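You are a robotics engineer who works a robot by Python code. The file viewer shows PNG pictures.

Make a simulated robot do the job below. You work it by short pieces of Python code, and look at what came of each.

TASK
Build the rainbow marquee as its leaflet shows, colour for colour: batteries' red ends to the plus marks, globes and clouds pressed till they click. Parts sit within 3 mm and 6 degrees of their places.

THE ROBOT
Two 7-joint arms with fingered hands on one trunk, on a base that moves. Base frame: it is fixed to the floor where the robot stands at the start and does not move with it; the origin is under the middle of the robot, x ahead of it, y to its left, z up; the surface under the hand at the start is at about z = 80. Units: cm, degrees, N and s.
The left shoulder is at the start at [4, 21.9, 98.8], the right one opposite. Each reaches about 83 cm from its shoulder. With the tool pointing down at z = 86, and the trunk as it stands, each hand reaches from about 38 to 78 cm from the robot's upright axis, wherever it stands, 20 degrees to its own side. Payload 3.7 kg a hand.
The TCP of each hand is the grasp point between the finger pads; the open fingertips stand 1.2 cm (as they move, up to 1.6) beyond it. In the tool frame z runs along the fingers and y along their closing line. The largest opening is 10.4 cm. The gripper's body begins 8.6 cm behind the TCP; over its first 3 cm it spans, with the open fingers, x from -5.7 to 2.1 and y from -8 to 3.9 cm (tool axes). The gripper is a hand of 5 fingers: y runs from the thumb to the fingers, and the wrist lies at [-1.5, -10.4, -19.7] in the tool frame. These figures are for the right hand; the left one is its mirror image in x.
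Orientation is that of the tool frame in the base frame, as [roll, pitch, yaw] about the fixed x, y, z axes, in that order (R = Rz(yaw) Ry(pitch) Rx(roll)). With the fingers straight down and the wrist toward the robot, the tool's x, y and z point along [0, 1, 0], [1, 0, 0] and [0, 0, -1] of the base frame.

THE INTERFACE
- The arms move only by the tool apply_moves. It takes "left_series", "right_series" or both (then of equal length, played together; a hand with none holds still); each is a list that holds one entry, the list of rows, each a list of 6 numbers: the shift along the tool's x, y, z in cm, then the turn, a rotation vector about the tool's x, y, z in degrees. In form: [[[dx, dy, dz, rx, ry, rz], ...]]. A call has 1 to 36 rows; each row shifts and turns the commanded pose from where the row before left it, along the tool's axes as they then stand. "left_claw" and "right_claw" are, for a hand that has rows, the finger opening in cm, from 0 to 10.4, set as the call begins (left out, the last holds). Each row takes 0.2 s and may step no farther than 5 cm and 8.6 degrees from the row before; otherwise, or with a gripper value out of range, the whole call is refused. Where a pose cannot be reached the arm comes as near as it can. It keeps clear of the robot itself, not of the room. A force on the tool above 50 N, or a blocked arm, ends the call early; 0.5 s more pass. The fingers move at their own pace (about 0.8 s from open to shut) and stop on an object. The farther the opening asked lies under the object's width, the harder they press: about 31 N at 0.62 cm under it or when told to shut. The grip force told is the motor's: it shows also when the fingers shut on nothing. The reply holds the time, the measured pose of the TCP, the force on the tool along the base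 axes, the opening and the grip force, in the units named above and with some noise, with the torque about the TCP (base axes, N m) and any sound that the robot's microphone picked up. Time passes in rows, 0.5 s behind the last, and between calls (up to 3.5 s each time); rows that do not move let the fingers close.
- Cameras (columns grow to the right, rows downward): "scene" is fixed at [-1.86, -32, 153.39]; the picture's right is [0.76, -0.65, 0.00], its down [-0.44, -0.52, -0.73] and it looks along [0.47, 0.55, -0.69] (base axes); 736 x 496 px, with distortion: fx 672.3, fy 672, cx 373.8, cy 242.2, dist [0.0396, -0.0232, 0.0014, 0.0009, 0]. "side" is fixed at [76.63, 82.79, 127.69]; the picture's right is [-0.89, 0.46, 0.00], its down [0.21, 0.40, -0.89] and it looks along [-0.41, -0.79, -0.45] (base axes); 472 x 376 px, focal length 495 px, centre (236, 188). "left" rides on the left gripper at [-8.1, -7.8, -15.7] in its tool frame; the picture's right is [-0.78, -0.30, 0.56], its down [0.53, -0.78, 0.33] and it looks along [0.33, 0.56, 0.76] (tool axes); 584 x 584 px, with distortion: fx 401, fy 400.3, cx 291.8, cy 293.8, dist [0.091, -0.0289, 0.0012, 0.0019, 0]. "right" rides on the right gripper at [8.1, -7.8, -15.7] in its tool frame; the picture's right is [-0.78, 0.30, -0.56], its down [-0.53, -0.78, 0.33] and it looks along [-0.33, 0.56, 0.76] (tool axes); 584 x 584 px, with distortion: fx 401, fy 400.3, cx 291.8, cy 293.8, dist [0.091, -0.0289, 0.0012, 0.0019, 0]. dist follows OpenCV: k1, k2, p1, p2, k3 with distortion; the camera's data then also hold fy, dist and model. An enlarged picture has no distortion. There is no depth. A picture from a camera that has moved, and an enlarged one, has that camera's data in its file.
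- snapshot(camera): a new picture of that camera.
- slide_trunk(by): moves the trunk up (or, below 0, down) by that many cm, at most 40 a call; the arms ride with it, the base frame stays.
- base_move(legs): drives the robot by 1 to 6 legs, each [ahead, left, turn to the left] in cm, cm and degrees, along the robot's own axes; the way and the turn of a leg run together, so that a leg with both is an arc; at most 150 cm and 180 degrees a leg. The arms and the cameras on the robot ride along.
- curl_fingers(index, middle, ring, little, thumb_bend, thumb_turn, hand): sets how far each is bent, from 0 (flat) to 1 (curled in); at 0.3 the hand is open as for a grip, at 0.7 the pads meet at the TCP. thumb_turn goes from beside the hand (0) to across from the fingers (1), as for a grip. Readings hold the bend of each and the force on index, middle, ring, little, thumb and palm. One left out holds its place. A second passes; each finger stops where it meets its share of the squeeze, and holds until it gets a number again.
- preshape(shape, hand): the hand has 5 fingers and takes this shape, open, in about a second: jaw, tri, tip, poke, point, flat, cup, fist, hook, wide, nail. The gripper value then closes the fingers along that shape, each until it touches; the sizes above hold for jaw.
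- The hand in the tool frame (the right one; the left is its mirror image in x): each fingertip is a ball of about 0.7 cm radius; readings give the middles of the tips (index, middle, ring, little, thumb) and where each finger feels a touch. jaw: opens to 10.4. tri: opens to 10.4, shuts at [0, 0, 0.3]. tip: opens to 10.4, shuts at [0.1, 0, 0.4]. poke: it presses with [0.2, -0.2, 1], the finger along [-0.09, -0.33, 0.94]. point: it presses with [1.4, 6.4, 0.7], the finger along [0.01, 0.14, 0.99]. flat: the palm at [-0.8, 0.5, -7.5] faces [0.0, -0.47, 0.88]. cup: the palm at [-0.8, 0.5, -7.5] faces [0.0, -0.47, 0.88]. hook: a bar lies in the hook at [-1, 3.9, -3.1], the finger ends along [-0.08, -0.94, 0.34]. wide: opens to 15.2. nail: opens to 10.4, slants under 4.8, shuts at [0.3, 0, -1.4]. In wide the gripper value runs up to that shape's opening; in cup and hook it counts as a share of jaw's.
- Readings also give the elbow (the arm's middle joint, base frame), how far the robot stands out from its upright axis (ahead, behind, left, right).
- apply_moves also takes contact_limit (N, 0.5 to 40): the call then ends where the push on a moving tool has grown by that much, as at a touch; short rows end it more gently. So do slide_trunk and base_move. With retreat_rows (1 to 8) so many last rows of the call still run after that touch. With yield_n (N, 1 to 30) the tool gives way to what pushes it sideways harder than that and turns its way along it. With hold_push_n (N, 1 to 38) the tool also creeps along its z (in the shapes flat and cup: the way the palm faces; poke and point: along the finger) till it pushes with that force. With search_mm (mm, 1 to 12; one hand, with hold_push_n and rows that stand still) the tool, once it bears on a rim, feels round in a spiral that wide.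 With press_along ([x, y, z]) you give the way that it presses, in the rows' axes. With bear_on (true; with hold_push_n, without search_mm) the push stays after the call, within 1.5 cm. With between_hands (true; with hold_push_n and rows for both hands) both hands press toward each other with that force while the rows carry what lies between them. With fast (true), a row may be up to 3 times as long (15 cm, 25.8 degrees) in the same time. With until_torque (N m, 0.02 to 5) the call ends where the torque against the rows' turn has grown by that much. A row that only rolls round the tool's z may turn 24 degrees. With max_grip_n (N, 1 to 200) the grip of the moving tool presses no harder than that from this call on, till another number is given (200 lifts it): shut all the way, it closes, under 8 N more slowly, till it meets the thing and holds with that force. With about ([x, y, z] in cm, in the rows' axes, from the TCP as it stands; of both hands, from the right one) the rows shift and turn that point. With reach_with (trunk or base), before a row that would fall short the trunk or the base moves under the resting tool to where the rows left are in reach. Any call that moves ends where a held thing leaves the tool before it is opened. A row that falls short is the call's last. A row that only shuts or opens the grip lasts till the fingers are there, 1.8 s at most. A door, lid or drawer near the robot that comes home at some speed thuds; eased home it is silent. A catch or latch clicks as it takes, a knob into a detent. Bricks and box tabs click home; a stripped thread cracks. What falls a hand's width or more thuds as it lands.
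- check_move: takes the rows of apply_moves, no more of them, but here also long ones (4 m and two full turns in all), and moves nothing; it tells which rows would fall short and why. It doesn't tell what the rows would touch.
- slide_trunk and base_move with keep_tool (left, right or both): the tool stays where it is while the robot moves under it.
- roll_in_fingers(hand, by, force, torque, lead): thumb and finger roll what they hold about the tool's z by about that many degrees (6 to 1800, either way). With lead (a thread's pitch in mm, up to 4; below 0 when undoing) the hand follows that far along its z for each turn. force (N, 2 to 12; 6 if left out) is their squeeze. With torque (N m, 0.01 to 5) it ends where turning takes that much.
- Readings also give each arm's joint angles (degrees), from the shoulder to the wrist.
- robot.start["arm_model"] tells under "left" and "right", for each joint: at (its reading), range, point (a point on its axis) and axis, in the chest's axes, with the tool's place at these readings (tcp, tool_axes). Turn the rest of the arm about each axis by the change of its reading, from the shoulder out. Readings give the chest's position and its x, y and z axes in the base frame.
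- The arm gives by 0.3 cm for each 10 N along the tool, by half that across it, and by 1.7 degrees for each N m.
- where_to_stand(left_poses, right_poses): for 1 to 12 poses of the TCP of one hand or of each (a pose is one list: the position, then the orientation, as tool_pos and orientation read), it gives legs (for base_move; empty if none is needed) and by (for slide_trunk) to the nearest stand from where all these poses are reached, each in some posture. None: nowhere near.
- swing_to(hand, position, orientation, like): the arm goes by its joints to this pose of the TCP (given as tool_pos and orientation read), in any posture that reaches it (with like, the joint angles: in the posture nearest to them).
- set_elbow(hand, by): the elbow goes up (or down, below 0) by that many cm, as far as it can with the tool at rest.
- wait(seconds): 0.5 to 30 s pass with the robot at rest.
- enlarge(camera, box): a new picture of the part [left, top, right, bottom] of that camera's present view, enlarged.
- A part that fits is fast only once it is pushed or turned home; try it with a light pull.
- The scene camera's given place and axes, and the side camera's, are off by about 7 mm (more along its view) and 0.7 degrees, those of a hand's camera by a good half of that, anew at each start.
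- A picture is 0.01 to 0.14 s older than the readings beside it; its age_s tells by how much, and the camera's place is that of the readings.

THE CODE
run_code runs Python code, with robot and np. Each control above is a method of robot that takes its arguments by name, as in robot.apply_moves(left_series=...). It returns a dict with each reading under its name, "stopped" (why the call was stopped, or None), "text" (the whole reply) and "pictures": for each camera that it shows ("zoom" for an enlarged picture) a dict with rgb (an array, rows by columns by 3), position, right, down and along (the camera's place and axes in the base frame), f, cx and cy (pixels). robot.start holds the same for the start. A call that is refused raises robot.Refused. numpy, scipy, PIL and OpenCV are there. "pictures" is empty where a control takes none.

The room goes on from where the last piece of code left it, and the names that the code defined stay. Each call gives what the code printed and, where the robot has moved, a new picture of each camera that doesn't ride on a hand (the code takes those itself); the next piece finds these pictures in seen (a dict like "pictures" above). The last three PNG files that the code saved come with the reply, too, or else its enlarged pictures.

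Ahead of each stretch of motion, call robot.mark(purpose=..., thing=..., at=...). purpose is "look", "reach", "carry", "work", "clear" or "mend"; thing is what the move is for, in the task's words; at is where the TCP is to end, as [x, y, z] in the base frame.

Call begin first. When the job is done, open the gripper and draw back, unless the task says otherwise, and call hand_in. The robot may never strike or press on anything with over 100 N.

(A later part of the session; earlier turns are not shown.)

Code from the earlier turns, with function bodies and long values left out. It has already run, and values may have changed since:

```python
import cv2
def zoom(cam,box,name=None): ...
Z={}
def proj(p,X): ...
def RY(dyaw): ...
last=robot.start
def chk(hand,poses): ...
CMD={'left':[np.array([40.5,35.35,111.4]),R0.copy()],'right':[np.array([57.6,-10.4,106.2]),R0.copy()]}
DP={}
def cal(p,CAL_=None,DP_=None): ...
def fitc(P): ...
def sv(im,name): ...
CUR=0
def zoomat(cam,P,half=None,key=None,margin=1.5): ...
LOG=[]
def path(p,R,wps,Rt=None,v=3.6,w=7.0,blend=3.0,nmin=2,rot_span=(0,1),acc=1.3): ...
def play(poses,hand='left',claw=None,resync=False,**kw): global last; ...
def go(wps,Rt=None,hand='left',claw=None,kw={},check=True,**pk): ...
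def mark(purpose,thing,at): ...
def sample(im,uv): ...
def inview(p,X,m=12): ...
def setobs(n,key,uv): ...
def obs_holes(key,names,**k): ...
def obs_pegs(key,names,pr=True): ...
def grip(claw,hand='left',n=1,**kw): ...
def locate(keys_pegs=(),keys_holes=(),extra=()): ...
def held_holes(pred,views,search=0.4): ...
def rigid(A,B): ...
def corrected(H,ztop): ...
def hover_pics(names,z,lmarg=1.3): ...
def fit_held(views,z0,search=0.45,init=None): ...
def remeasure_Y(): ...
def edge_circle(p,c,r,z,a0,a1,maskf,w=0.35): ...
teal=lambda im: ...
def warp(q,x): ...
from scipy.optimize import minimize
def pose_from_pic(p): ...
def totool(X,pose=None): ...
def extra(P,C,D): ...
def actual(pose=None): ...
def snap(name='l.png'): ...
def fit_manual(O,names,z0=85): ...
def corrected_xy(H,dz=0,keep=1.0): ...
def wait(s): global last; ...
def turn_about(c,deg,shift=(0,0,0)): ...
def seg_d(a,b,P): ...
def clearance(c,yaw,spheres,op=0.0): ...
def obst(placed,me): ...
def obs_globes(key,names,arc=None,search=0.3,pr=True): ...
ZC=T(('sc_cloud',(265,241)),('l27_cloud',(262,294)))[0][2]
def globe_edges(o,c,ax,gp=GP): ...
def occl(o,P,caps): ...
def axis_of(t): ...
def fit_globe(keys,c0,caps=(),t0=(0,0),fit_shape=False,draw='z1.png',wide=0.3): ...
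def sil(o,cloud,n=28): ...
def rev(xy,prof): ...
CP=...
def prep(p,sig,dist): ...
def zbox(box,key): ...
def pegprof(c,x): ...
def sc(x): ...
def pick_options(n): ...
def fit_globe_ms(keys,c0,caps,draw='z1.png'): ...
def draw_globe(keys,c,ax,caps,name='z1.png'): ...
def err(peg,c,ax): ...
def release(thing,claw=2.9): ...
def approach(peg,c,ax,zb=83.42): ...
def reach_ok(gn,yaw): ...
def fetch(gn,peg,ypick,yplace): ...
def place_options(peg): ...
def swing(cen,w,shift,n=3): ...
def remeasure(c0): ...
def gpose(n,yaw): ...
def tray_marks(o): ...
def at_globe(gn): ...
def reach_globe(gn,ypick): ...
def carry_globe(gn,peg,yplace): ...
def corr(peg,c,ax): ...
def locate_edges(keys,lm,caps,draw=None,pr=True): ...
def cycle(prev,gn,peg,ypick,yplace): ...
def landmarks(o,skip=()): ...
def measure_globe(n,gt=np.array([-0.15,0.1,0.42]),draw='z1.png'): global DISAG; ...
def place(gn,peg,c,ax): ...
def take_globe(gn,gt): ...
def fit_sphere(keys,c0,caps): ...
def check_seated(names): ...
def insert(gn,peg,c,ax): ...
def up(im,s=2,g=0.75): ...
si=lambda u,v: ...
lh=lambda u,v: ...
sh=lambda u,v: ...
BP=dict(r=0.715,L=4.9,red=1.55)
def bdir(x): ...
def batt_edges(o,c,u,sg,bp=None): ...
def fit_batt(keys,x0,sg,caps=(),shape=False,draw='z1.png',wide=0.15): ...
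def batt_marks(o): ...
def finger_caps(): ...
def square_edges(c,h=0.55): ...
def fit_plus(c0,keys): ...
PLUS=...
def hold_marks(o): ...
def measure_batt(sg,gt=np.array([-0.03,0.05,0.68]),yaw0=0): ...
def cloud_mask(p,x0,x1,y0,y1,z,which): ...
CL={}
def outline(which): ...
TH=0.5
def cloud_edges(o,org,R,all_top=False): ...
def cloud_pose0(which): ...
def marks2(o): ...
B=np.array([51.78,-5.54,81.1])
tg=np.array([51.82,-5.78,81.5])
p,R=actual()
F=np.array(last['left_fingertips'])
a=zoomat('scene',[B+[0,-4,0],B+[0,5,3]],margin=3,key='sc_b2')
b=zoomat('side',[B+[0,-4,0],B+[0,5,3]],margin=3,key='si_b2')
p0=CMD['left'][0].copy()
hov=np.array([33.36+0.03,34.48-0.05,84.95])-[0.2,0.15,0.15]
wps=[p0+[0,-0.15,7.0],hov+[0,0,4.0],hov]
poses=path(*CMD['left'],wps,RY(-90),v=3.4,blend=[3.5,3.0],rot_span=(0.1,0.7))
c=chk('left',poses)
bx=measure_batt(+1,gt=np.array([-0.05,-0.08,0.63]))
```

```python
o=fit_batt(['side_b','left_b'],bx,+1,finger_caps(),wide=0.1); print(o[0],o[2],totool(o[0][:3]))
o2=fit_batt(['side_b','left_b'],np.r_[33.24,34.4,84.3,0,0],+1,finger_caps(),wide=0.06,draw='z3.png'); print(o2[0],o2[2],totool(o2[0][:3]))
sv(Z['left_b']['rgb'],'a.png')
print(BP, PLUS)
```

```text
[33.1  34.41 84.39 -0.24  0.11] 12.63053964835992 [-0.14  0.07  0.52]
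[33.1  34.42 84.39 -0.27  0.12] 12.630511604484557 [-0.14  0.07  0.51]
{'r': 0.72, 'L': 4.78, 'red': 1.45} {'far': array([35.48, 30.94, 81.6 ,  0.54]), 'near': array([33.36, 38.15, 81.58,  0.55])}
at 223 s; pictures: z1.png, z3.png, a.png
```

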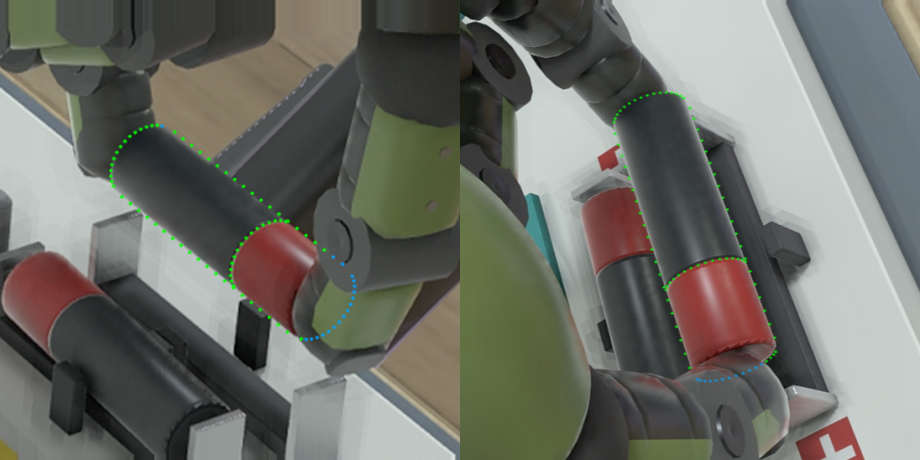

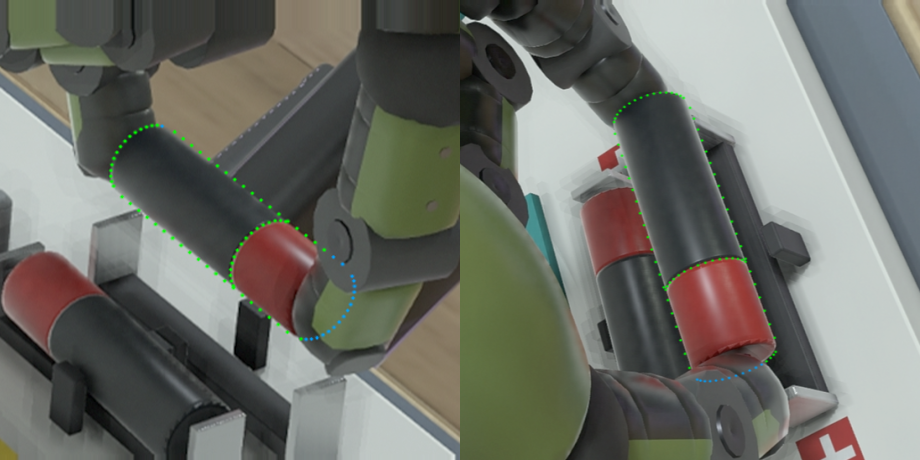

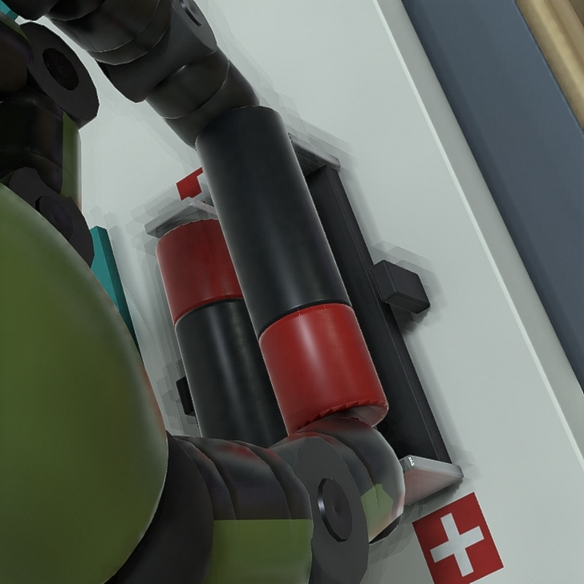

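```python
bx=o[0]
p,Q=turn_about(bx[:3],0.0,(33.36-bx[0]+0.02,34.48-bx[1],0))
mark('carry','battery',p+[0,0,-0.72])
r=play([(p+[0,0,-0.1],Q),(p+[0,0,-0.35],Q),(p+[0,0,-0.55],Q),(p+[0,0,-0.72],Q)],contact_limit=2.5)
def measure_batt2(sg,gt):
    snap(None); zbox([250,220,510,480],'lw'); p,R=actual(); c0=p+R@gt
    locate_edges(['lw'],hold_marks,finger_caps()+[(c0-[0,2,0],c0+[0,2,0],0.85)],draw='z2.png')
    p,R=actual(); c0=p+R@gt
    for c in ('scene','side','left'): zoomat(c,[c0-[0,2.5,0],c0+[0,2.5,0]],margin=2.0,key=c+'_b')
    o=fit_batt(['side_b','left_b'],np.r_[c0,0,0],sg,finger_caps(),wide=0.08)
    print('battery',o[0],'tool',totool(o[0][:3]),'score',round(o[2],1)); return o[0]
bx=measure_batt2(+1,np.array([-0.14,0.07,0.52]))
```

```text
t 224.2 stop None | cmd [33.47 34.35 84.08] meas [33.41, 34.28, 84.18] [179.8, 0.0, 0.1] F [-0.4, 0.6, 0.1] w 4.35 grip 6.9
    ["left joints allow a turn about the tool's z of: [130.0, -100.0]"]
pose 109 cam-cmd [-0.02 -0.15  0.09] [-0.15  0.09 -0.01]
located [ 0.15  0.32 -0.06] score 6.84 n 70 actual-cmd [0.13 0.18 0.02]
battery [33.48 34.42 83.55 -0.42 -0.63] tool [-0.11  0.09  0.55] score 11.5
at 224 s; pictures: scene, side, z2.png, z1.png
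```

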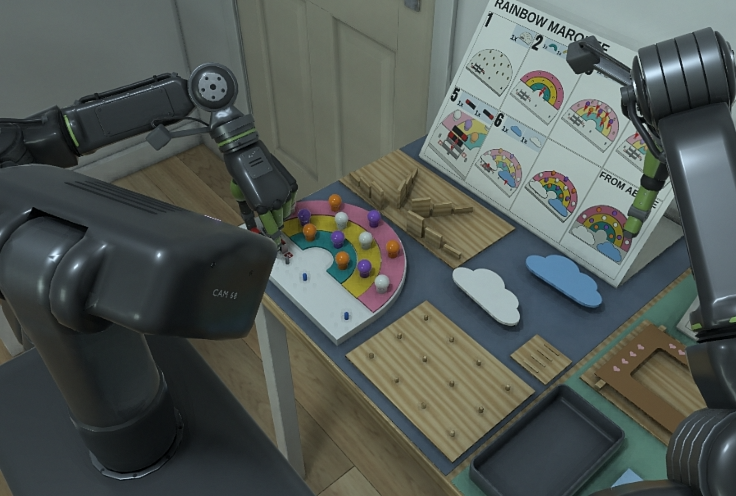

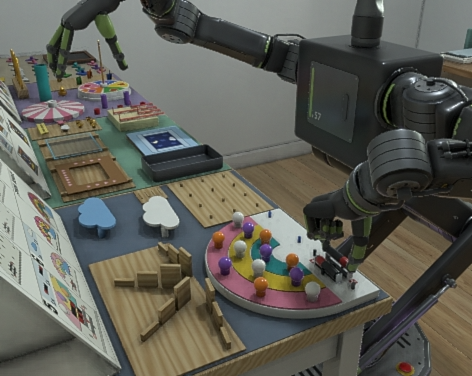

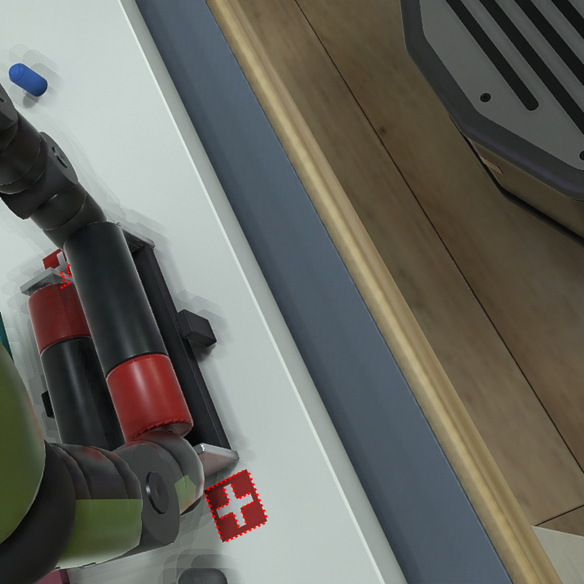

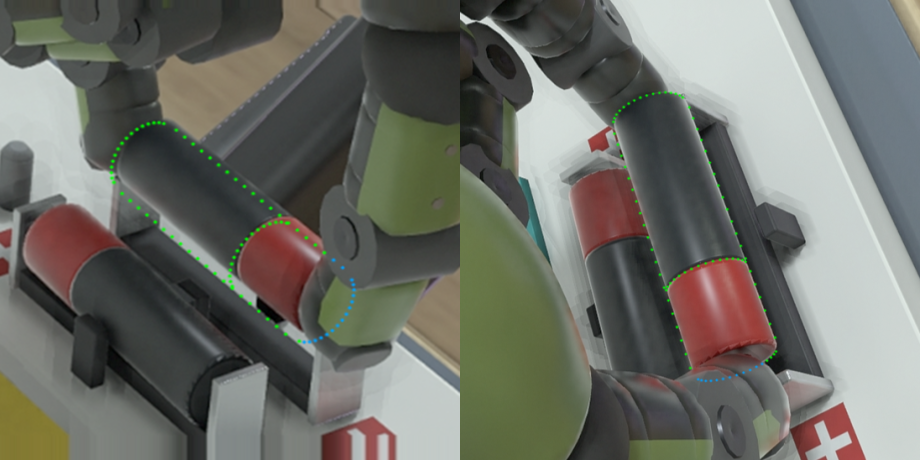

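```python
def joint_batt(sg,gt,yaw=-0.2,tilt=0.1,draw='z1.png'):
    DP[CUR]=np.zeros(6); p,R=actual(); c0=p+R@gt; caps=finger_caps()
    q=cal(Z['lw']); o_=q['position']; L=hold_marks(o_); P=np.vstack([l[1] for l in L]); N=np.vstack([l[2] for l in L]); H,W=q['rgb'].shape[:2]
    uv=proj(q,P); ok=(uv[:,0]>15)&(uv[:,0]<W-15)&(uv[:,1]>15)&(uv[:,1]<H-15)&(occl(o_,P,caps+[(c0-[0,2,0],c0+[0,2,0],0.85)])>0); P,N=P[ok],N[ok]
    im=prep(q,0.012,20); qs=cal(Z['side_b']); ims=prep(qs,0.02,np.linalg.norm(c0-qs['position']))
    oc=occl(qs['position'],batt_edges(qs['position'],c0+[0.1,0.25,0],bdir(np.array([yaw,tilt])),sg,BP)[0],caps)
    def score(x):
        g=np.linalg.norm(sample(im,proj(q,P-x+N*0.03))-sample(im,proj(q,P-x-N*0.03)),axis=1); s1=np.sqrt(np.minimum(g,60)).mean()
        Pb,Nb,Wb=batt_edges(qs['position'],c0+x,bdir(np.array([yaw,tilt])),sg,BP)
        g=np.linalg.norm(sample(ims,proj(qs,Pb+Nb*0.04))-sample(ims,proj(qs,Pb-Nb*0.04)),axis=1); s2=(np.sqrt(np.minimum(g,60))*Wb*oc).mean()
        return -(s1+s2)
    g=np.arange(-0.2,0.4,0.04); cand=sorted((score(np.array([a,b,c])),(a,b,c)) for a in g for b in g for c in np.arange(-0.2,0.25,0.04))[:4]
    s=min((minimize(score,np.array(x),method='Nelder-Mead',options=dict(initial_simplex=np.array(x)+np.vstack([np.zeros(3),np.eye(3)*0.03]),xatol=0.002,fatol=1e-4)) for _,x in cand),key=lambda s:s.fun); x=s.x
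    DP[CUR]=np.r_[x,0,0,0]; print('shift',x,'score',-s.fun,'battery',c0+x)
    a=np.ascontiguousarray(qs['rgb'].copy())
    for uv in proj(qs,batt_edges(qs['position'],c0+x,bdir(np.array([yaw,tilt])),sg,BP)[0]): cv2.circle(a,tuple(np.round(uv*16).astype(int).tolist()),14,(0,255,0),-1,cv2.LINE_AA,4)
    b=np.ascontiguousarray(q['rgb'].copy())
    for uv in proj(q,P-x): cv2.circle(b,tuple(np.round(uv*16).astype(int).tolist()),14,(255,0,0),-1,cv2.LINE_AA,4)
    sv(np.hstack([cv2.resize(a,None,fx=584/a.shape[0],fy=584/a.shape[0],interpolation=cv2.INTER_CUBIC),b]),draw); return c0+x
bc=joint_batt(+1,np.array([-0.14,0.07,0.52]))
```

```text
shift [0.09 0.35 0.02] score 11.650987010185293 battery [33.41 34.47 83.67]
at 224 s; pictures: z1.png
```

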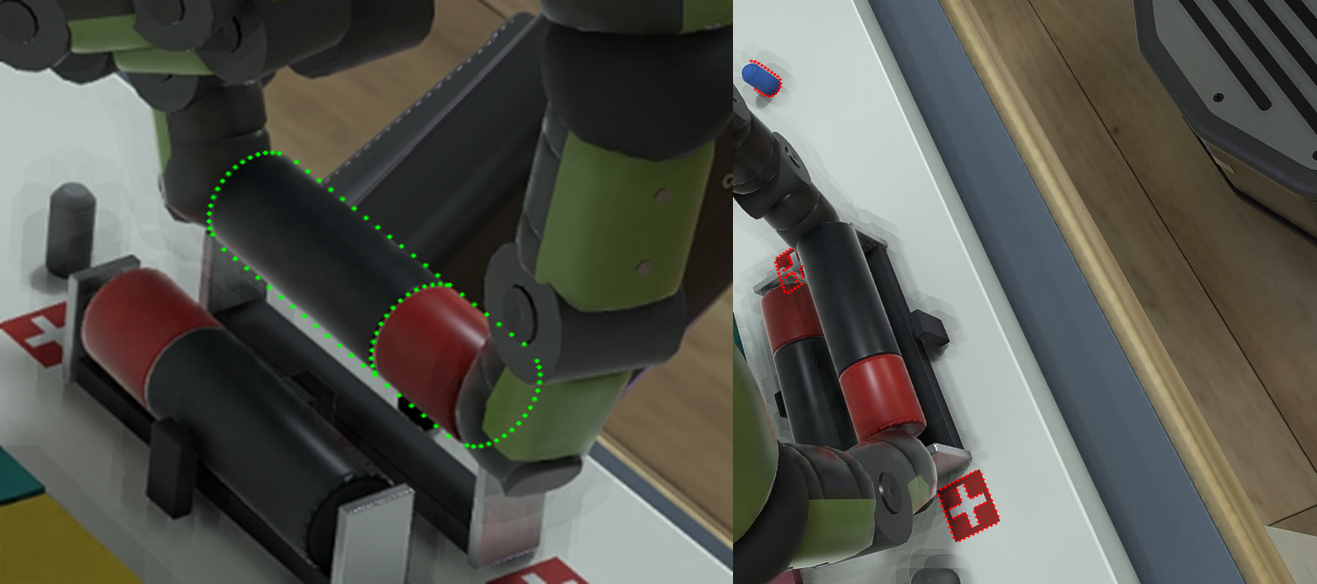

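```python
p,Q=CMD['left']; p=p.copy()
mark('work','battery',p+[0,0,1.3])
r=play([(p+[-0.03,0,-0.04],Q),(p+[-0.03,0,0.0],Q),(p+[-0.03,0,0.05],Q),(p+[-0.03,0,0.5],Q),(p+[-0.03,0,1.1],Q),(p+[-0.03,0,1.3],Q)],claw=5.8)
c0=np.array([33.36,34.48,83.25])
snap(None); zbox([250,220,510,480],'lw'); locate_edges(['lw'],hold_marks,finger_caps()+[(c0-[0,2,0],c0+[0,2,0],0.85)],draw='z2.png')
for c in ('side','left'): zoomat(c,[c0-[0,2.5,0],c0+[0,2.5,0]],margin=2.0,key=c+'_b')
o=fit_batt(['side_b','left_b'],np.r_[c0,0,0],+1,finger_caps(),wide=0.08); print(o[0],o[2]); print(actual()[0])
```

```text
t 226.4 stop None | cmd [33.44 34.35 85.38] meas [33.36, 34.36, 85.48] [179.8, 0.0, 0.1] F [0.7, 0.1, -0.1] w 5.92 grip 0.1
    ["left joints allow a turn about the tool's z of: [130.0, -100.0]"]
pose 110 cam-cmd [0.12 0.01 0.03] [-0.15  0.12  0.11]
located [0.   0.21 0.07] score 6.28 n 146 actual-cmd [0.13 0.22 0.1 ]
[33.37 34.51 83.27 -3.35  0.4 ] 15.446607867941783
[33.57 34.57 85.48]
at 226 s; pictures: scene, side, z2.png, z1.png
```

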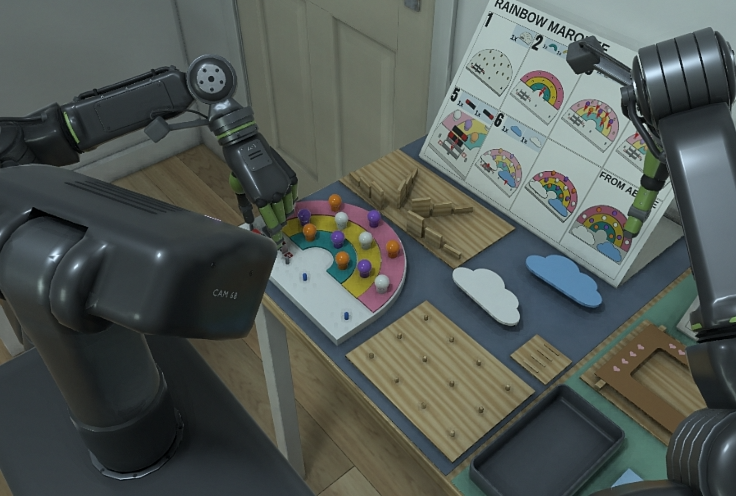

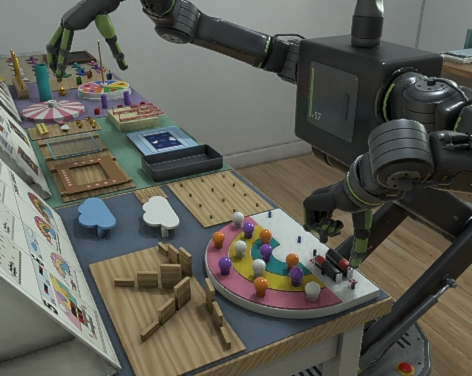

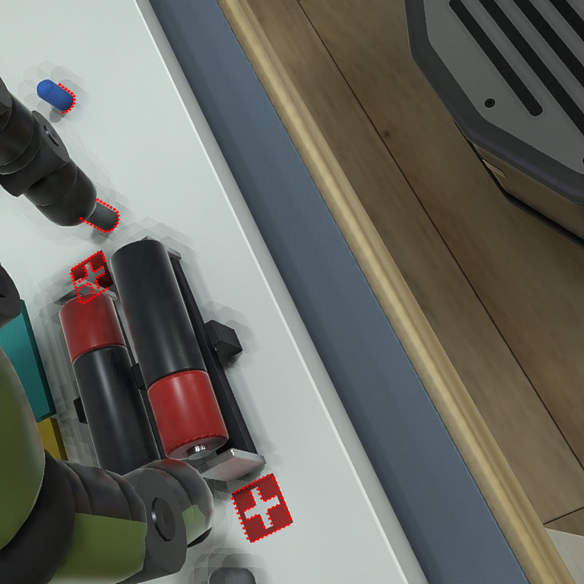

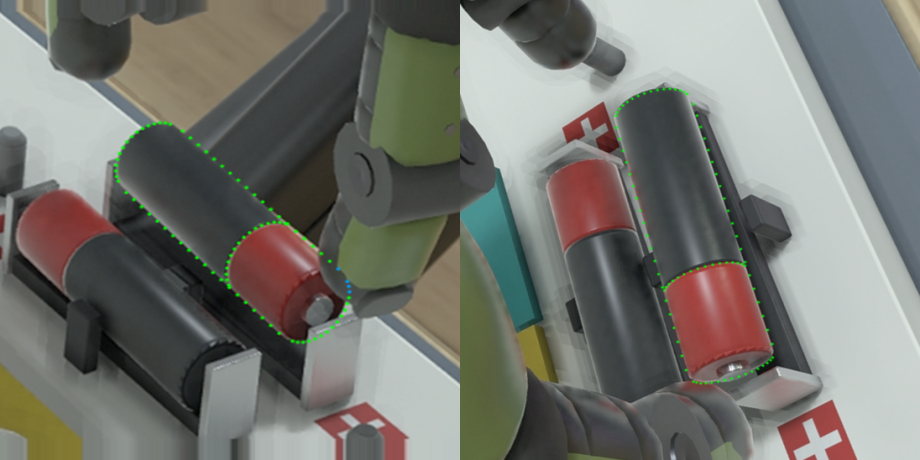

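```python
p,Q=CMD['left']; p=p.copy(); d=np.array([-0.17,0.0,0])
tg=p+d; tg[2]=83.99
mark('work','battery',tg)
poses=[(p+d*0.6,Q),(p+d,Q)]+[(np.r_[tg[:2],z],Q) for z in np.linspace(p[2],tg[2],7)[1:]]
r=play(poses,claw=1.5,contact_limit=10); print(r['text'][-600:])
c0=np.array([33.36,34.48,82.7])
snap(None); zbox([250,220,510,480],'lw'); locate_edges(['lw'],hold_marks,finger_caps()+[(c0-[0,2,0],c0+[0,2,0],0.85)],draw='z2.png')
for c in ('side','left'): zoomat(c,[c0-[0,2.5,0],c0+[0,2.5,0]],margin=2.0,key=c+'_b')
o=fit_batt(['side_b','left_b'],np.r_[c0,0,0],+1,finger_caps(),wide=0.08); print(o[0],o[2]); print(actual()[0])
```

```text
t 228.5 stop None | cmd [33.27 34.35 83.99] meas [33.37, 34.39, 84.53] [179.9, -0.2, 0.0] F [-0.7, 2.1, 6.9] w 1.3 grip 2.0
    ["left joints allow a turn about the tool's z of: [130.0, -100.0]"]
.3, 0.3, 0.97]
right_finger forces: [0.0, 0.0, 0.0, 0.1, 0.0, 0.1]
right_fingertips: [[0.62, 5.81, 0.32], [-1.11, 5.9, 0.33], [-2.78, 5.9, 0.03], [-4.31, 5.75, -1.94], [0.05, -5.89, 0.15]]
right_joint angles: [109.6, 21.3, -69.0, 72.2, -110.0, 98.4, -133.6]
right_elbow: [32.17, -31.89, 110.3]
left joints allow a turn about the tool's z of: [130.0, -100.0]
trunk travel left (down, up): [-22.9, 24.3]
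robot x, y, heading: [-0.32, -0.35, 0.2]
stands out: [65.3, 42.6, 59.8, 39.3]
chest position: [0.04, 0.17, 99.27]
chest axes: [[1.0, 0.0001, -0.0004], [-0.0001, 1.0, -0.0013], [0.0004, 0.0013, 1.0]]
pose 111 cam-cmd [ 0.03 -0.06  0.56] [-0.07 -0.11 -0.02]
located [0.09 0.33 0.02] score 7.31 n 65 actual-cmd [0.12 0.27 0.58]
[33.49 34.41 82.6  -1.49 -3.51] 9.016852579833891
[33.39 34.61 84.57]
at 229 s; pictures: scene, side, z2.png, z1.png
```

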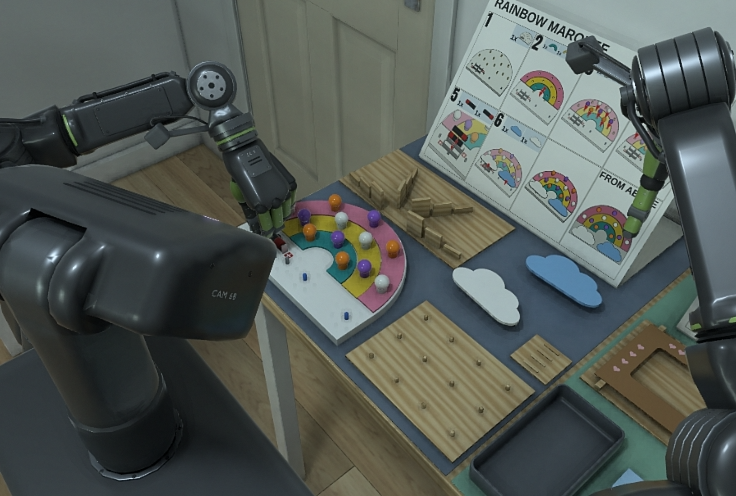

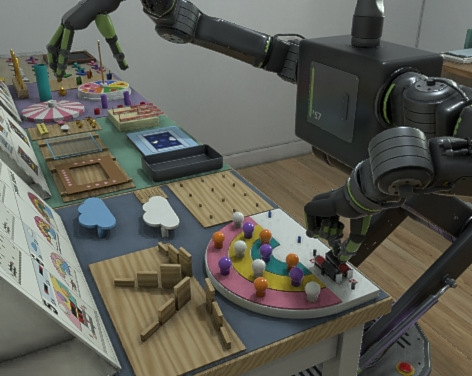

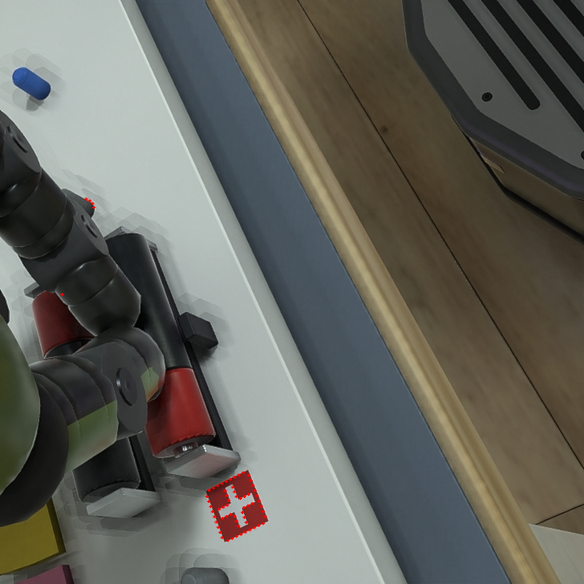

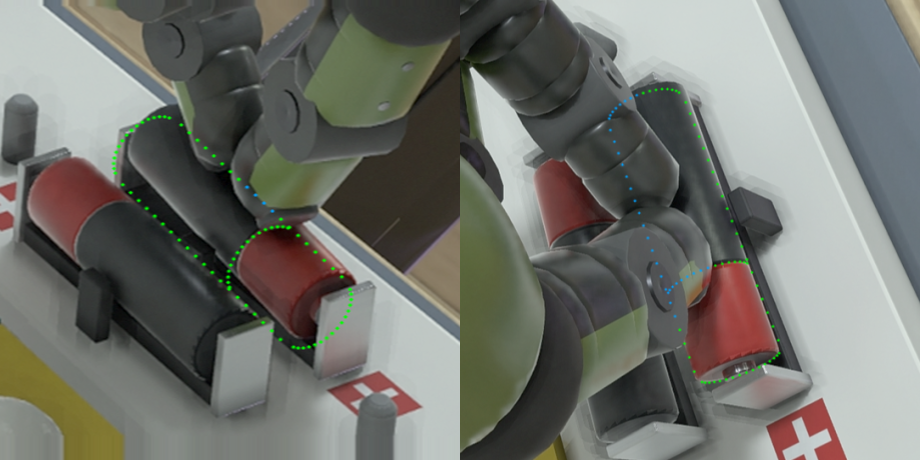

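```python
print([l for l in r['text'].split('\n') if 'heard' in l.lower() or 'snap' in l.lower()]); print(r['text'][:900])
print([ (c,[l for l in t.split('\n') if 'heard' in l]) for c,t in LOG[-16:]])
```

```text
[]
time_s: 228.5
left_tool_pos: [33.37, 34.39, 84.53]
left_orientation: [179.9, -0.2, 0.0]
left_ft_force: [-0.7, 2.1, 6.9]
left_wrist_torque: [0.04, 0.05, -0.01]
left_width: 1.3
left_grip_force: 2.0
left_shape: tip
left_bend: [0.71, 0.98, 1.0, 1.0, 0.66, 1.0]
left_finger forces: [3.5, 0.1, 0.0, 0.1, 4.3, 0.0]
left_fingertips: [[-0.17, 0.45, 0.05], [0.89, -0.46, -5.5], [2.55, -0.69, -6.21], [3.58, -0.69, -6.74], [-0.12, -0.86, 0.12]]
left_touch: [[-0.25, 0.43, 0.87], -, -, -, [-0.01, -1.07, 0.94]]
left_joint angles: [74.3, 87.7, -64.5, 109.4, 126.8, -84.8, -66.9]
left_elbow: [6.99, 53.43, 99.57]
right_tool_pos: [57.65, -10.36, 106.1]
right_orientation: [-179.8, 0.1, 90.0]
right_ft_force: [0.4, -0.4, -0.1]
right_wrist_torque: [-0.01, 0.0, 0.0]
right_width: 10.37
right_grip_force: 0.2
right_shape: jaw
right_bend: [0.3, 0.3, 0.3, 0.3, 0.3, 0.97]
right_finger forces: [0.0, 0.0, 0.0, 0.1, 0.0, 0.
[(96, []), (97, []), (98, []), (99, []), (100, []), (101, []), (102, []), (103, []), (104, ['heard: snap']), (105, []), (106, []), (107, []), (108, []), (109, []), (110, []), (111, [])]
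at 229 s; pictures: none, as the robot has not moved
```

```python
for c,t in LOG[-16:]:
    if c in (103,104,110,111): print(c,'\n'.join(t.split('\n')[:14]),'\n')
c0=np.array([34.4,34.48,82.7])
a=zoomat('side',[c0-[0,2.5,0],c0+[0,2.5,0]],margin=2.0,key='si_h2'); 
im=np.ascontiguousarray(np.clip((a['rgb']/255)**0.7*255,0,255).astype(np.uint8)); q=cal(a)
for cx,sg,cy in ((35.47,-1,34.6),(33.36,1,34.48)):
    for uv in proj(q,batt_edges(q['position'],np.array([cx,cy,82.68]),bdir(np.array([0,0.])),sg,BP)[0]): cv2.circle(im,tuple(np.round(uv*16).astype(int).tolist()),8,(0,255,0),-1,cv2.LINE_AA,4)
sv(cv2.resize(im,None,fx=2.2,fy=2.2,interpolation=cv2.INTER_CUBIC),'a.png')
```

```text
103 time_s: 208.6
left_tool_pos: [35.5, 34.39, 85.54]
left_orientation: [-179.9, -0.1, 0.2]
left_ft_force: [1.2, 0.4, -0.7]
left_wrist_torque: [0.03, -0.02, 0.02]
left_width: 5.81
left_grip_force: 0.1
left_shape: tip
left_bend: [0.47, 0.93, 0.95, 0.96, 0.47, 1.0]
left_finger forces: [0.1, 0.0, 0.0, 0.0, 0.0, 0.0]
left_fingertips: [[0.04, 3.6, 0.38], [0.95, -0.43, -4.71], [2.51, -0.66, -5.62], [3.58, -0.79, -6.23], [0.01, -3.72, 0.37]]
left_joint angles: [77.3, 83.4, -64.6, 105.0, 125.8, -87.8, -65.4]
left_elbow: [9.61, 53.37, 98.93]
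right_tool_pos: [57.61, -10.35, 106.08] 

104 time_s: 211.3
left_tool_pos: [35.48, 34.24, 84.4]
left_orientation: [-180.0, -0.2, 0.2]
left_ft_force: [0.2, 1.8, 7.3]
left_wrist_torque: [0.04, 0.02, 0.04]
left_width: 1.63
left_grip_force: 0.1
left_shape: tip
left_bend: [0.65, 0.93, 0.95, 0.96, 0.64, 1.0]
left_finger forces: [2.7, 0.0, 0.0, 0.0, 4.6, 0.1]
left_fingertips: [[-0.02, 1.43, 0.36], [0.95, -0.43, -4.71], [2.52, -0.61, -5.5], [3.64, -0.79, -6.1], [0.0, -1.61, 0.25]]
left_touch: [[-0.31, 1.52, 1.13], -, -, -, [-0.08, -1.84, 1.26]]
left_joint angles: [75.8, 83.8, -65.3, 105.4, 125.3, -86.0, -66.7]
left_elbow: [9.29, 53.38, 98.97] 

110 time_s: 226.4
left_tool_pos: [33.36, 34.36, 85.48]
left_orientation: [179.8, 0.0, 0.1]
left_ft_force: [0.7, 0.1, -0.1]
left_wrist_torque: [-0.02, 0.04, -0.01]
left_width: 5.92
left_grip_force: 0.1
left_shape: tip
left_bend: [0.47, 0.93, 0.95, 0.96, 0.47, 1.0]
left_finger forces: [0.0, 0.0, 0.0, 0.1, 0.1, 0.0]
left_fingertips: [[0.0, 3.63, 0.37], [0.88, -0.36, -4.71], [2.45, -0.68, -5.55], [3.58, -0.82, -6.18], [-0.08, -3.7, 0.36]]
left_joint angles: [75.6, 87.1, -63.8, 108.8, 127.2, -86.4, -65.7]
left_elbow: [7.66, 53.45, 99.16]
right_tool_pos: [57.75, -10.17, 106.07] 

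111 time_s: 228.5
left_tool_pos: [33.37, 34.39, 84.53]
left_orientation: [179.9, -0.2, 0.0]
left_ft_force: [-0.7, 2.1, 6.9]
left_wrist_torque: [0.04, 0.05, -0.01]
left_width: 1.3
left_grip_force: 2.0
left_shape: tip
left_bend: [0.71, 0.98, 1.0, 1.0, 0.66, 1.0]
left_finger forces: [3.5, 0.1, 0.0, 0.1, 4.3, 0.0]
left_fingertips: [[-0.17, 0.45, 0.05], [0.89, -0.46, -5.5], [2.55, -0.69, -6.21], [3.58, -0.69, -6.74], [-0.12, -0.86, 0.12]]
left_touch: [[-0.25, 0.43, 0.87], -, -, -, [-0.01, -1.07, 0.94]]
left_joint angles: [74.3, 87.7, -64.5, 109.4, 126.8, -84.8, -66.9]
left_elbow: [6.99, 53.43, 99.57]
at 229 s; pictures: a.png
```

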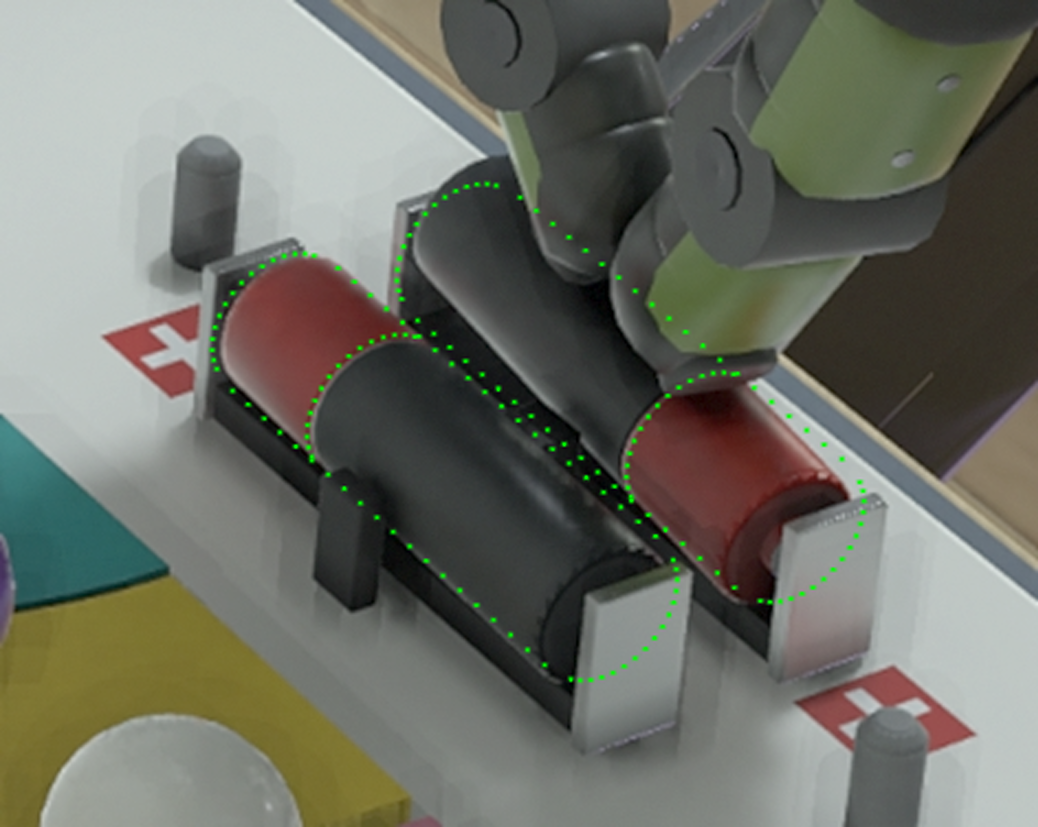

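```python
p,Q=CMD['left']; p=p.copy()
tg=np.array([33.27,33.85,83.9])
mark('work','battery',tg)
r=play([(np.r_[p[:2],84.7],Q),(np.r_[p[0],p[1]-0.1,85.1],Q),(np.r_[tg[:2],85.2],Q),(np.r_[tg[:2],85.2],Q)],claw=1.6)
print(np.array(r['left_fingertips'])[[0,4]], [l for l in r['text'].split('\n') if 'heard' in l])
c0=np.array([33.36,34.48,82.85])
snap(None); zbox([250,220,510,480],'lw'); locate_edges(['lw'],hold_marks,finger_caps()+[(c0-[0,2,0],c0+[0,2,0],0.85)],draw='z2.png')
for c in ('side','left'): zoomat(c,[c0-[0,2.5,0],c0+[0,2.5,0]],margin=2.0,key=c+'_b')
o=fit_batt(['side_b','left_b'],np.r_[c0,0,-4],+1,finger_caps(),wide=0.08); print(o[0],o[2]); print(actual()[0])
```

```text
t 229.7 stop None | cmd [33.27 33.85 85.2 ] meas [33.35, 33.88, 85.3] [180.0, 0.1, 0.0] F [0.5, 0.3, -0.4] w 1.54 grip 0.0
    ["left joints allow a turn about the tool's z of: [130.0, -100.0]"]
[[-0.11  1.42  0.36]
 [-0.03 -1.63  0.33]] []
pose 112 cam-cmd [0.19 0.06 0.18] [-0.18  0.05  0.03]
located [0.05 0.21 0.04] score 6.13 n 106 actual-cmd [0.24 0.27 0.22]
[33.38 34.49 82.83 -2.34 -5.03] 12.032897840948305
[33.51 34.12 85.42]
at 230 s; pictures: scene, side, z2.png, z1.png
```

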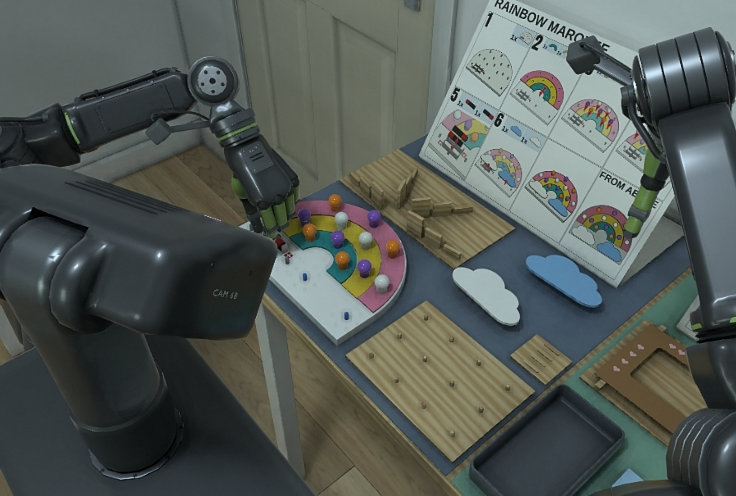

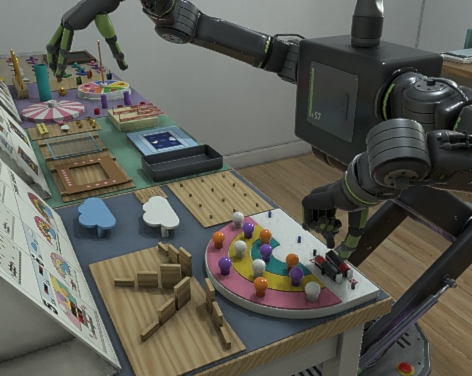

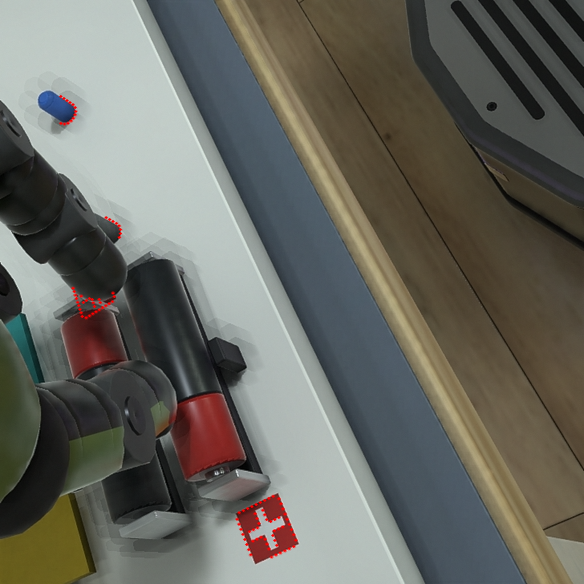

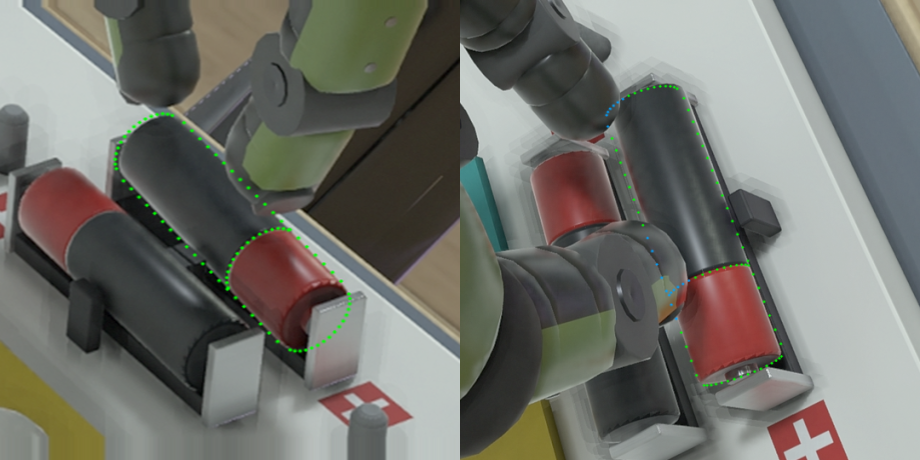

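```python
p,Q=CMD['left']; p=p.copy(); tg=np.array([33.2,33.9,83.85])
mark('work','battery',tg)
poses=[(np.r_[tg[:2],z],Q) for z in np.linspace(p[2],tg[2],8)[1:]]
r=play(poses,contact_limit=12); print(np.array(r['left_fingertips'])[[0,4]], r['left_finger forces'], [l for l in r['text'].split('\n') if 'heard' in l])
c0=np.array([34.4,34.48,82.7])
a=zoomat('side',[c0-[0,2.5,0],c0+[0,2.5,0]],margin=2.0,key='si_h2'); 
im=np.ascontiguousarray(np.clip((a['rgb']/255)**0.7*255,0,255).astype(np.uint8)); q=cal(a)
for cx,sg,cy in ((35.47,-1,34.6),(33.36,1,34.48)):
    for uv in proj(q,batt_edges(q['position'],np.array([cx,cy,82.68]),bdir(np.array([0,0.])),sg,BP)[0]): cv2.circle(im,tuple(np.round(uv*16).astype(int).tolist()),8,(0,255,0),-1,cv2.LINE_AA,4)
sv(cv2.resize(im,None,fx=2.2,fy=2.2,interpolation=cv2.INTER_CUBIC),'a.png')
```

```text
t 231.4 stop None | cmd [33.2  33.9  83.85] meas [33.11, 33.75, 84.49] [179.7, 0.0, 0.0] F [-1.8, -1.9, 12.5] w 1.61 grip 0.0
    ["left joints allow a turn about the tool's z of: [130.0, -90.0]", 'heard: snap']
[[ 0.    1.52  0.41]
 [-0.03 -1.63  0.33]] [6.4, 0.0, 0.1, 0.0, 5.7, 0.1] ['heard: snap']
at 231 s; pictures: scene, side, a.png
```

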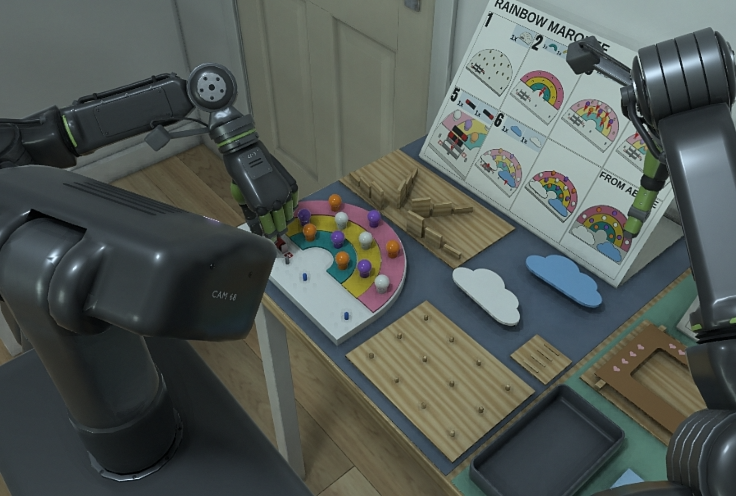

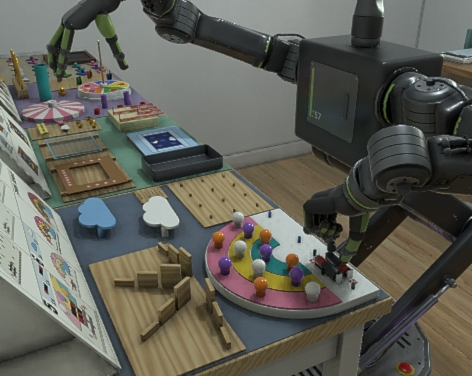

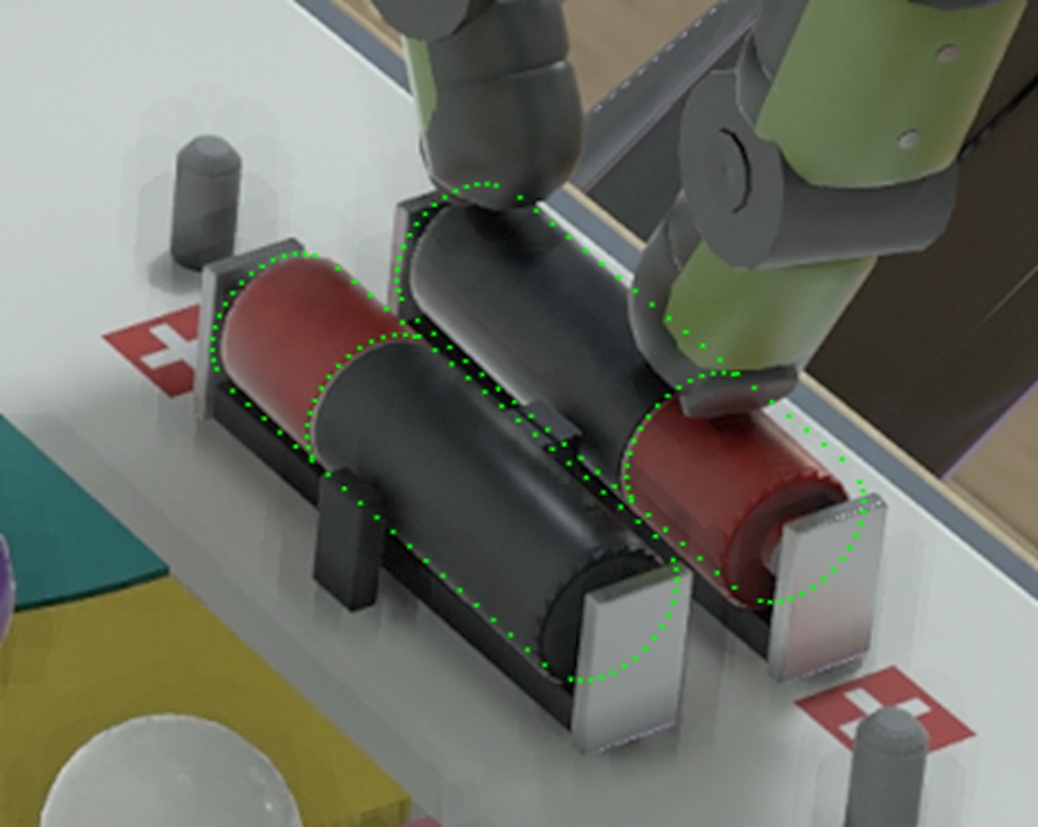

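```python
Cw=np.array([52.5,6,81.5]); Cb=np.array([63,0.5,81.5])
a=zoomat('side',[Cw+[0,-6,0],Cw+[0,6,0]],margin=3.0,key='si_cw'); b=zoomat('side',[Cb+[0,-6,0],Cb+[0,6,0]],margin=3.0,key='si_cb')
g=lambda im,k=0.7:np.clip((im/255)**k*255,0,255).astype(np.uint8)
sv(cv2.resize(np.hstack([g(b['rgb']),g(a['rgb'])]),None,fx=1.6,fy=1.6,interpolation=cv2.INTER_CUBIC),'a.png')
c=zoomat('scene',[Cw+[0,-6,0],Cw+[0,6,0],Cb+[0,-6,0],Cb+[0,6,0]],margin=3.0,key='sc_cl'); sv(g(c['rgb']),'b.png')
d=zoom('scene',[420,90,660,270]); sv(d['rgb'],'c.png')
print(CL,CP,TH,ZC)
```

```text
{'white': (array([49.88,  6.03]), np.float64(-4.201601679960981), array([[5.7 , 2.2 ],
       [5.67, 2.22],
       [5.67, 2.24],
       ...,
       [5.7 , 2.12],
       [5.7 , 2.15],
       [5.7 , 2.17]], shape=(1147, 2))), 'blue': (array([60.48,  0.57]), np.float64(2.620220461053996), array([[5.73, 1.69],
       [5.71, 1.72],
       [5.71, 1.74],
       ...,
       [5.73, 1.62],
       [5.73, 1.64],
       [5.73, 1.67]], shape=(1138, 2)))} {'grey1': array([34.42, 39.32, 82.19]), 'grey2': array([34.4 , 29.71, 82.18]), 'blue1': array([34.41, 25.32, 82.17]), 'blue2': array([34.37, 15.71, 82.17])} 0.5 82.5783484545431
at 231 s; pictures: a.png, b.png, c.png
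```

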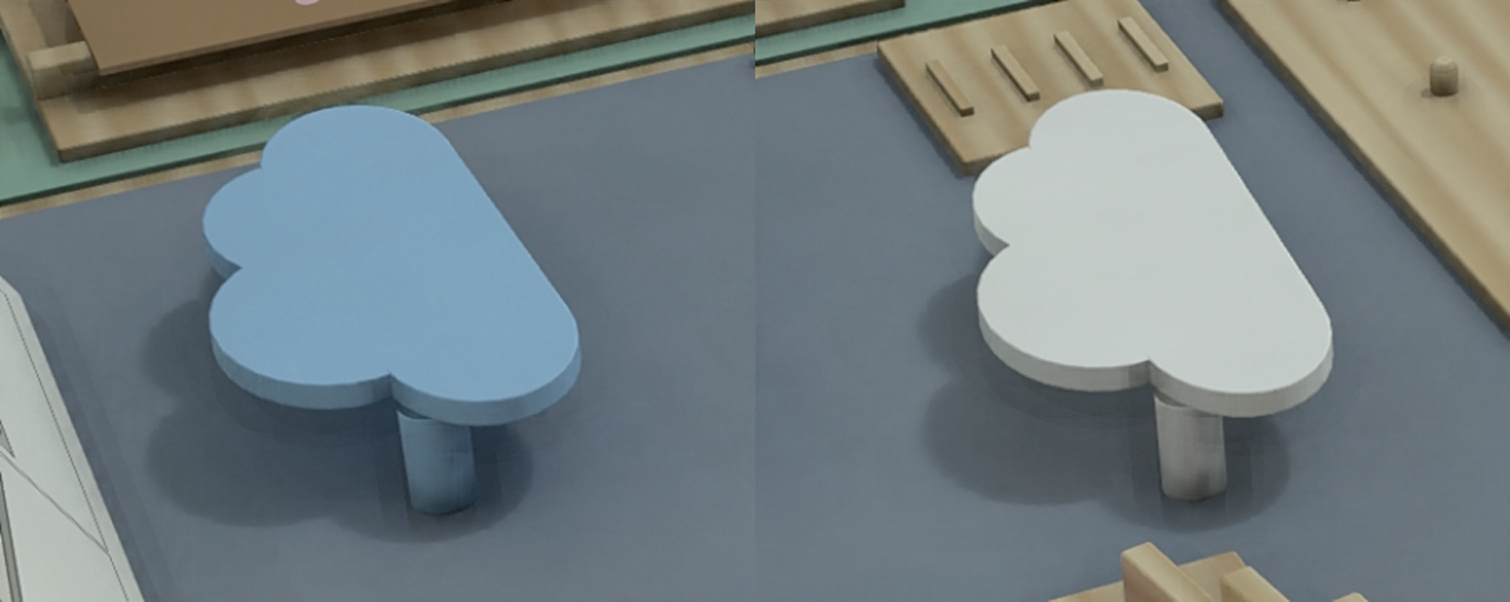

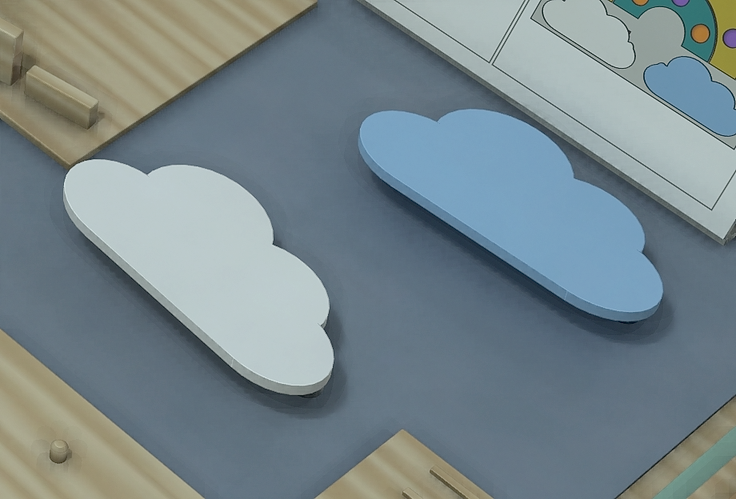

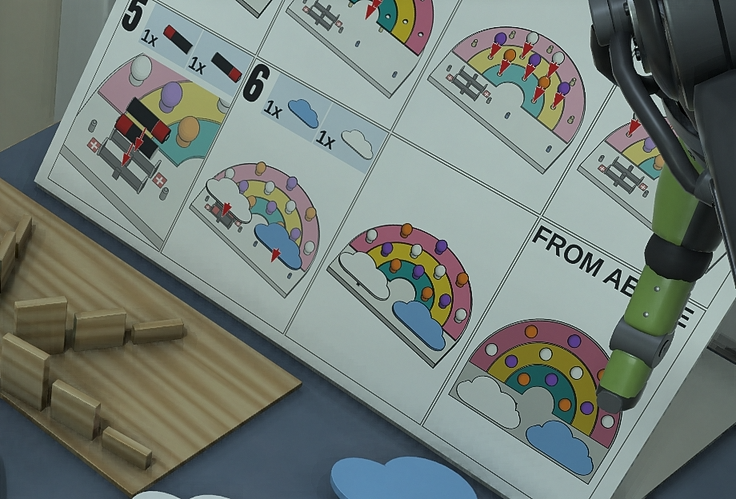

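```python
out=[]
for w in ('white','blue'):
    org,R=cloud_pose0(w); L=org+R@np.array([2.4,4.8,0]); L[2]=80.8
    a=zoomat('side',[L],margin=2.0,key='si_leg_'+w); out.append(cv2.resize(g(a['rgb'],0.6),None,fx=1.6,fy=1.6,interpolation=cv2.INTER_CUBIC))
sv(np.hstack(out),'a.png')
out=[]
for w in ('white','blue'):
    org,R=cloud_pose0(w); L=org+R@np.array([2.4,-4.8,0]); L[2]=80.8
    a=zoomat('scene',[L],margin=2.0,key='sc_leg_'+w); out.append(g(a['rgb'],0.5))
sv(np.hstack(out),'b.png')
sv(g(Z['l27_cloud']['rgb']),'c.png')
```

```text
at 231 s; pictures: a.png, b.png, c.png
```

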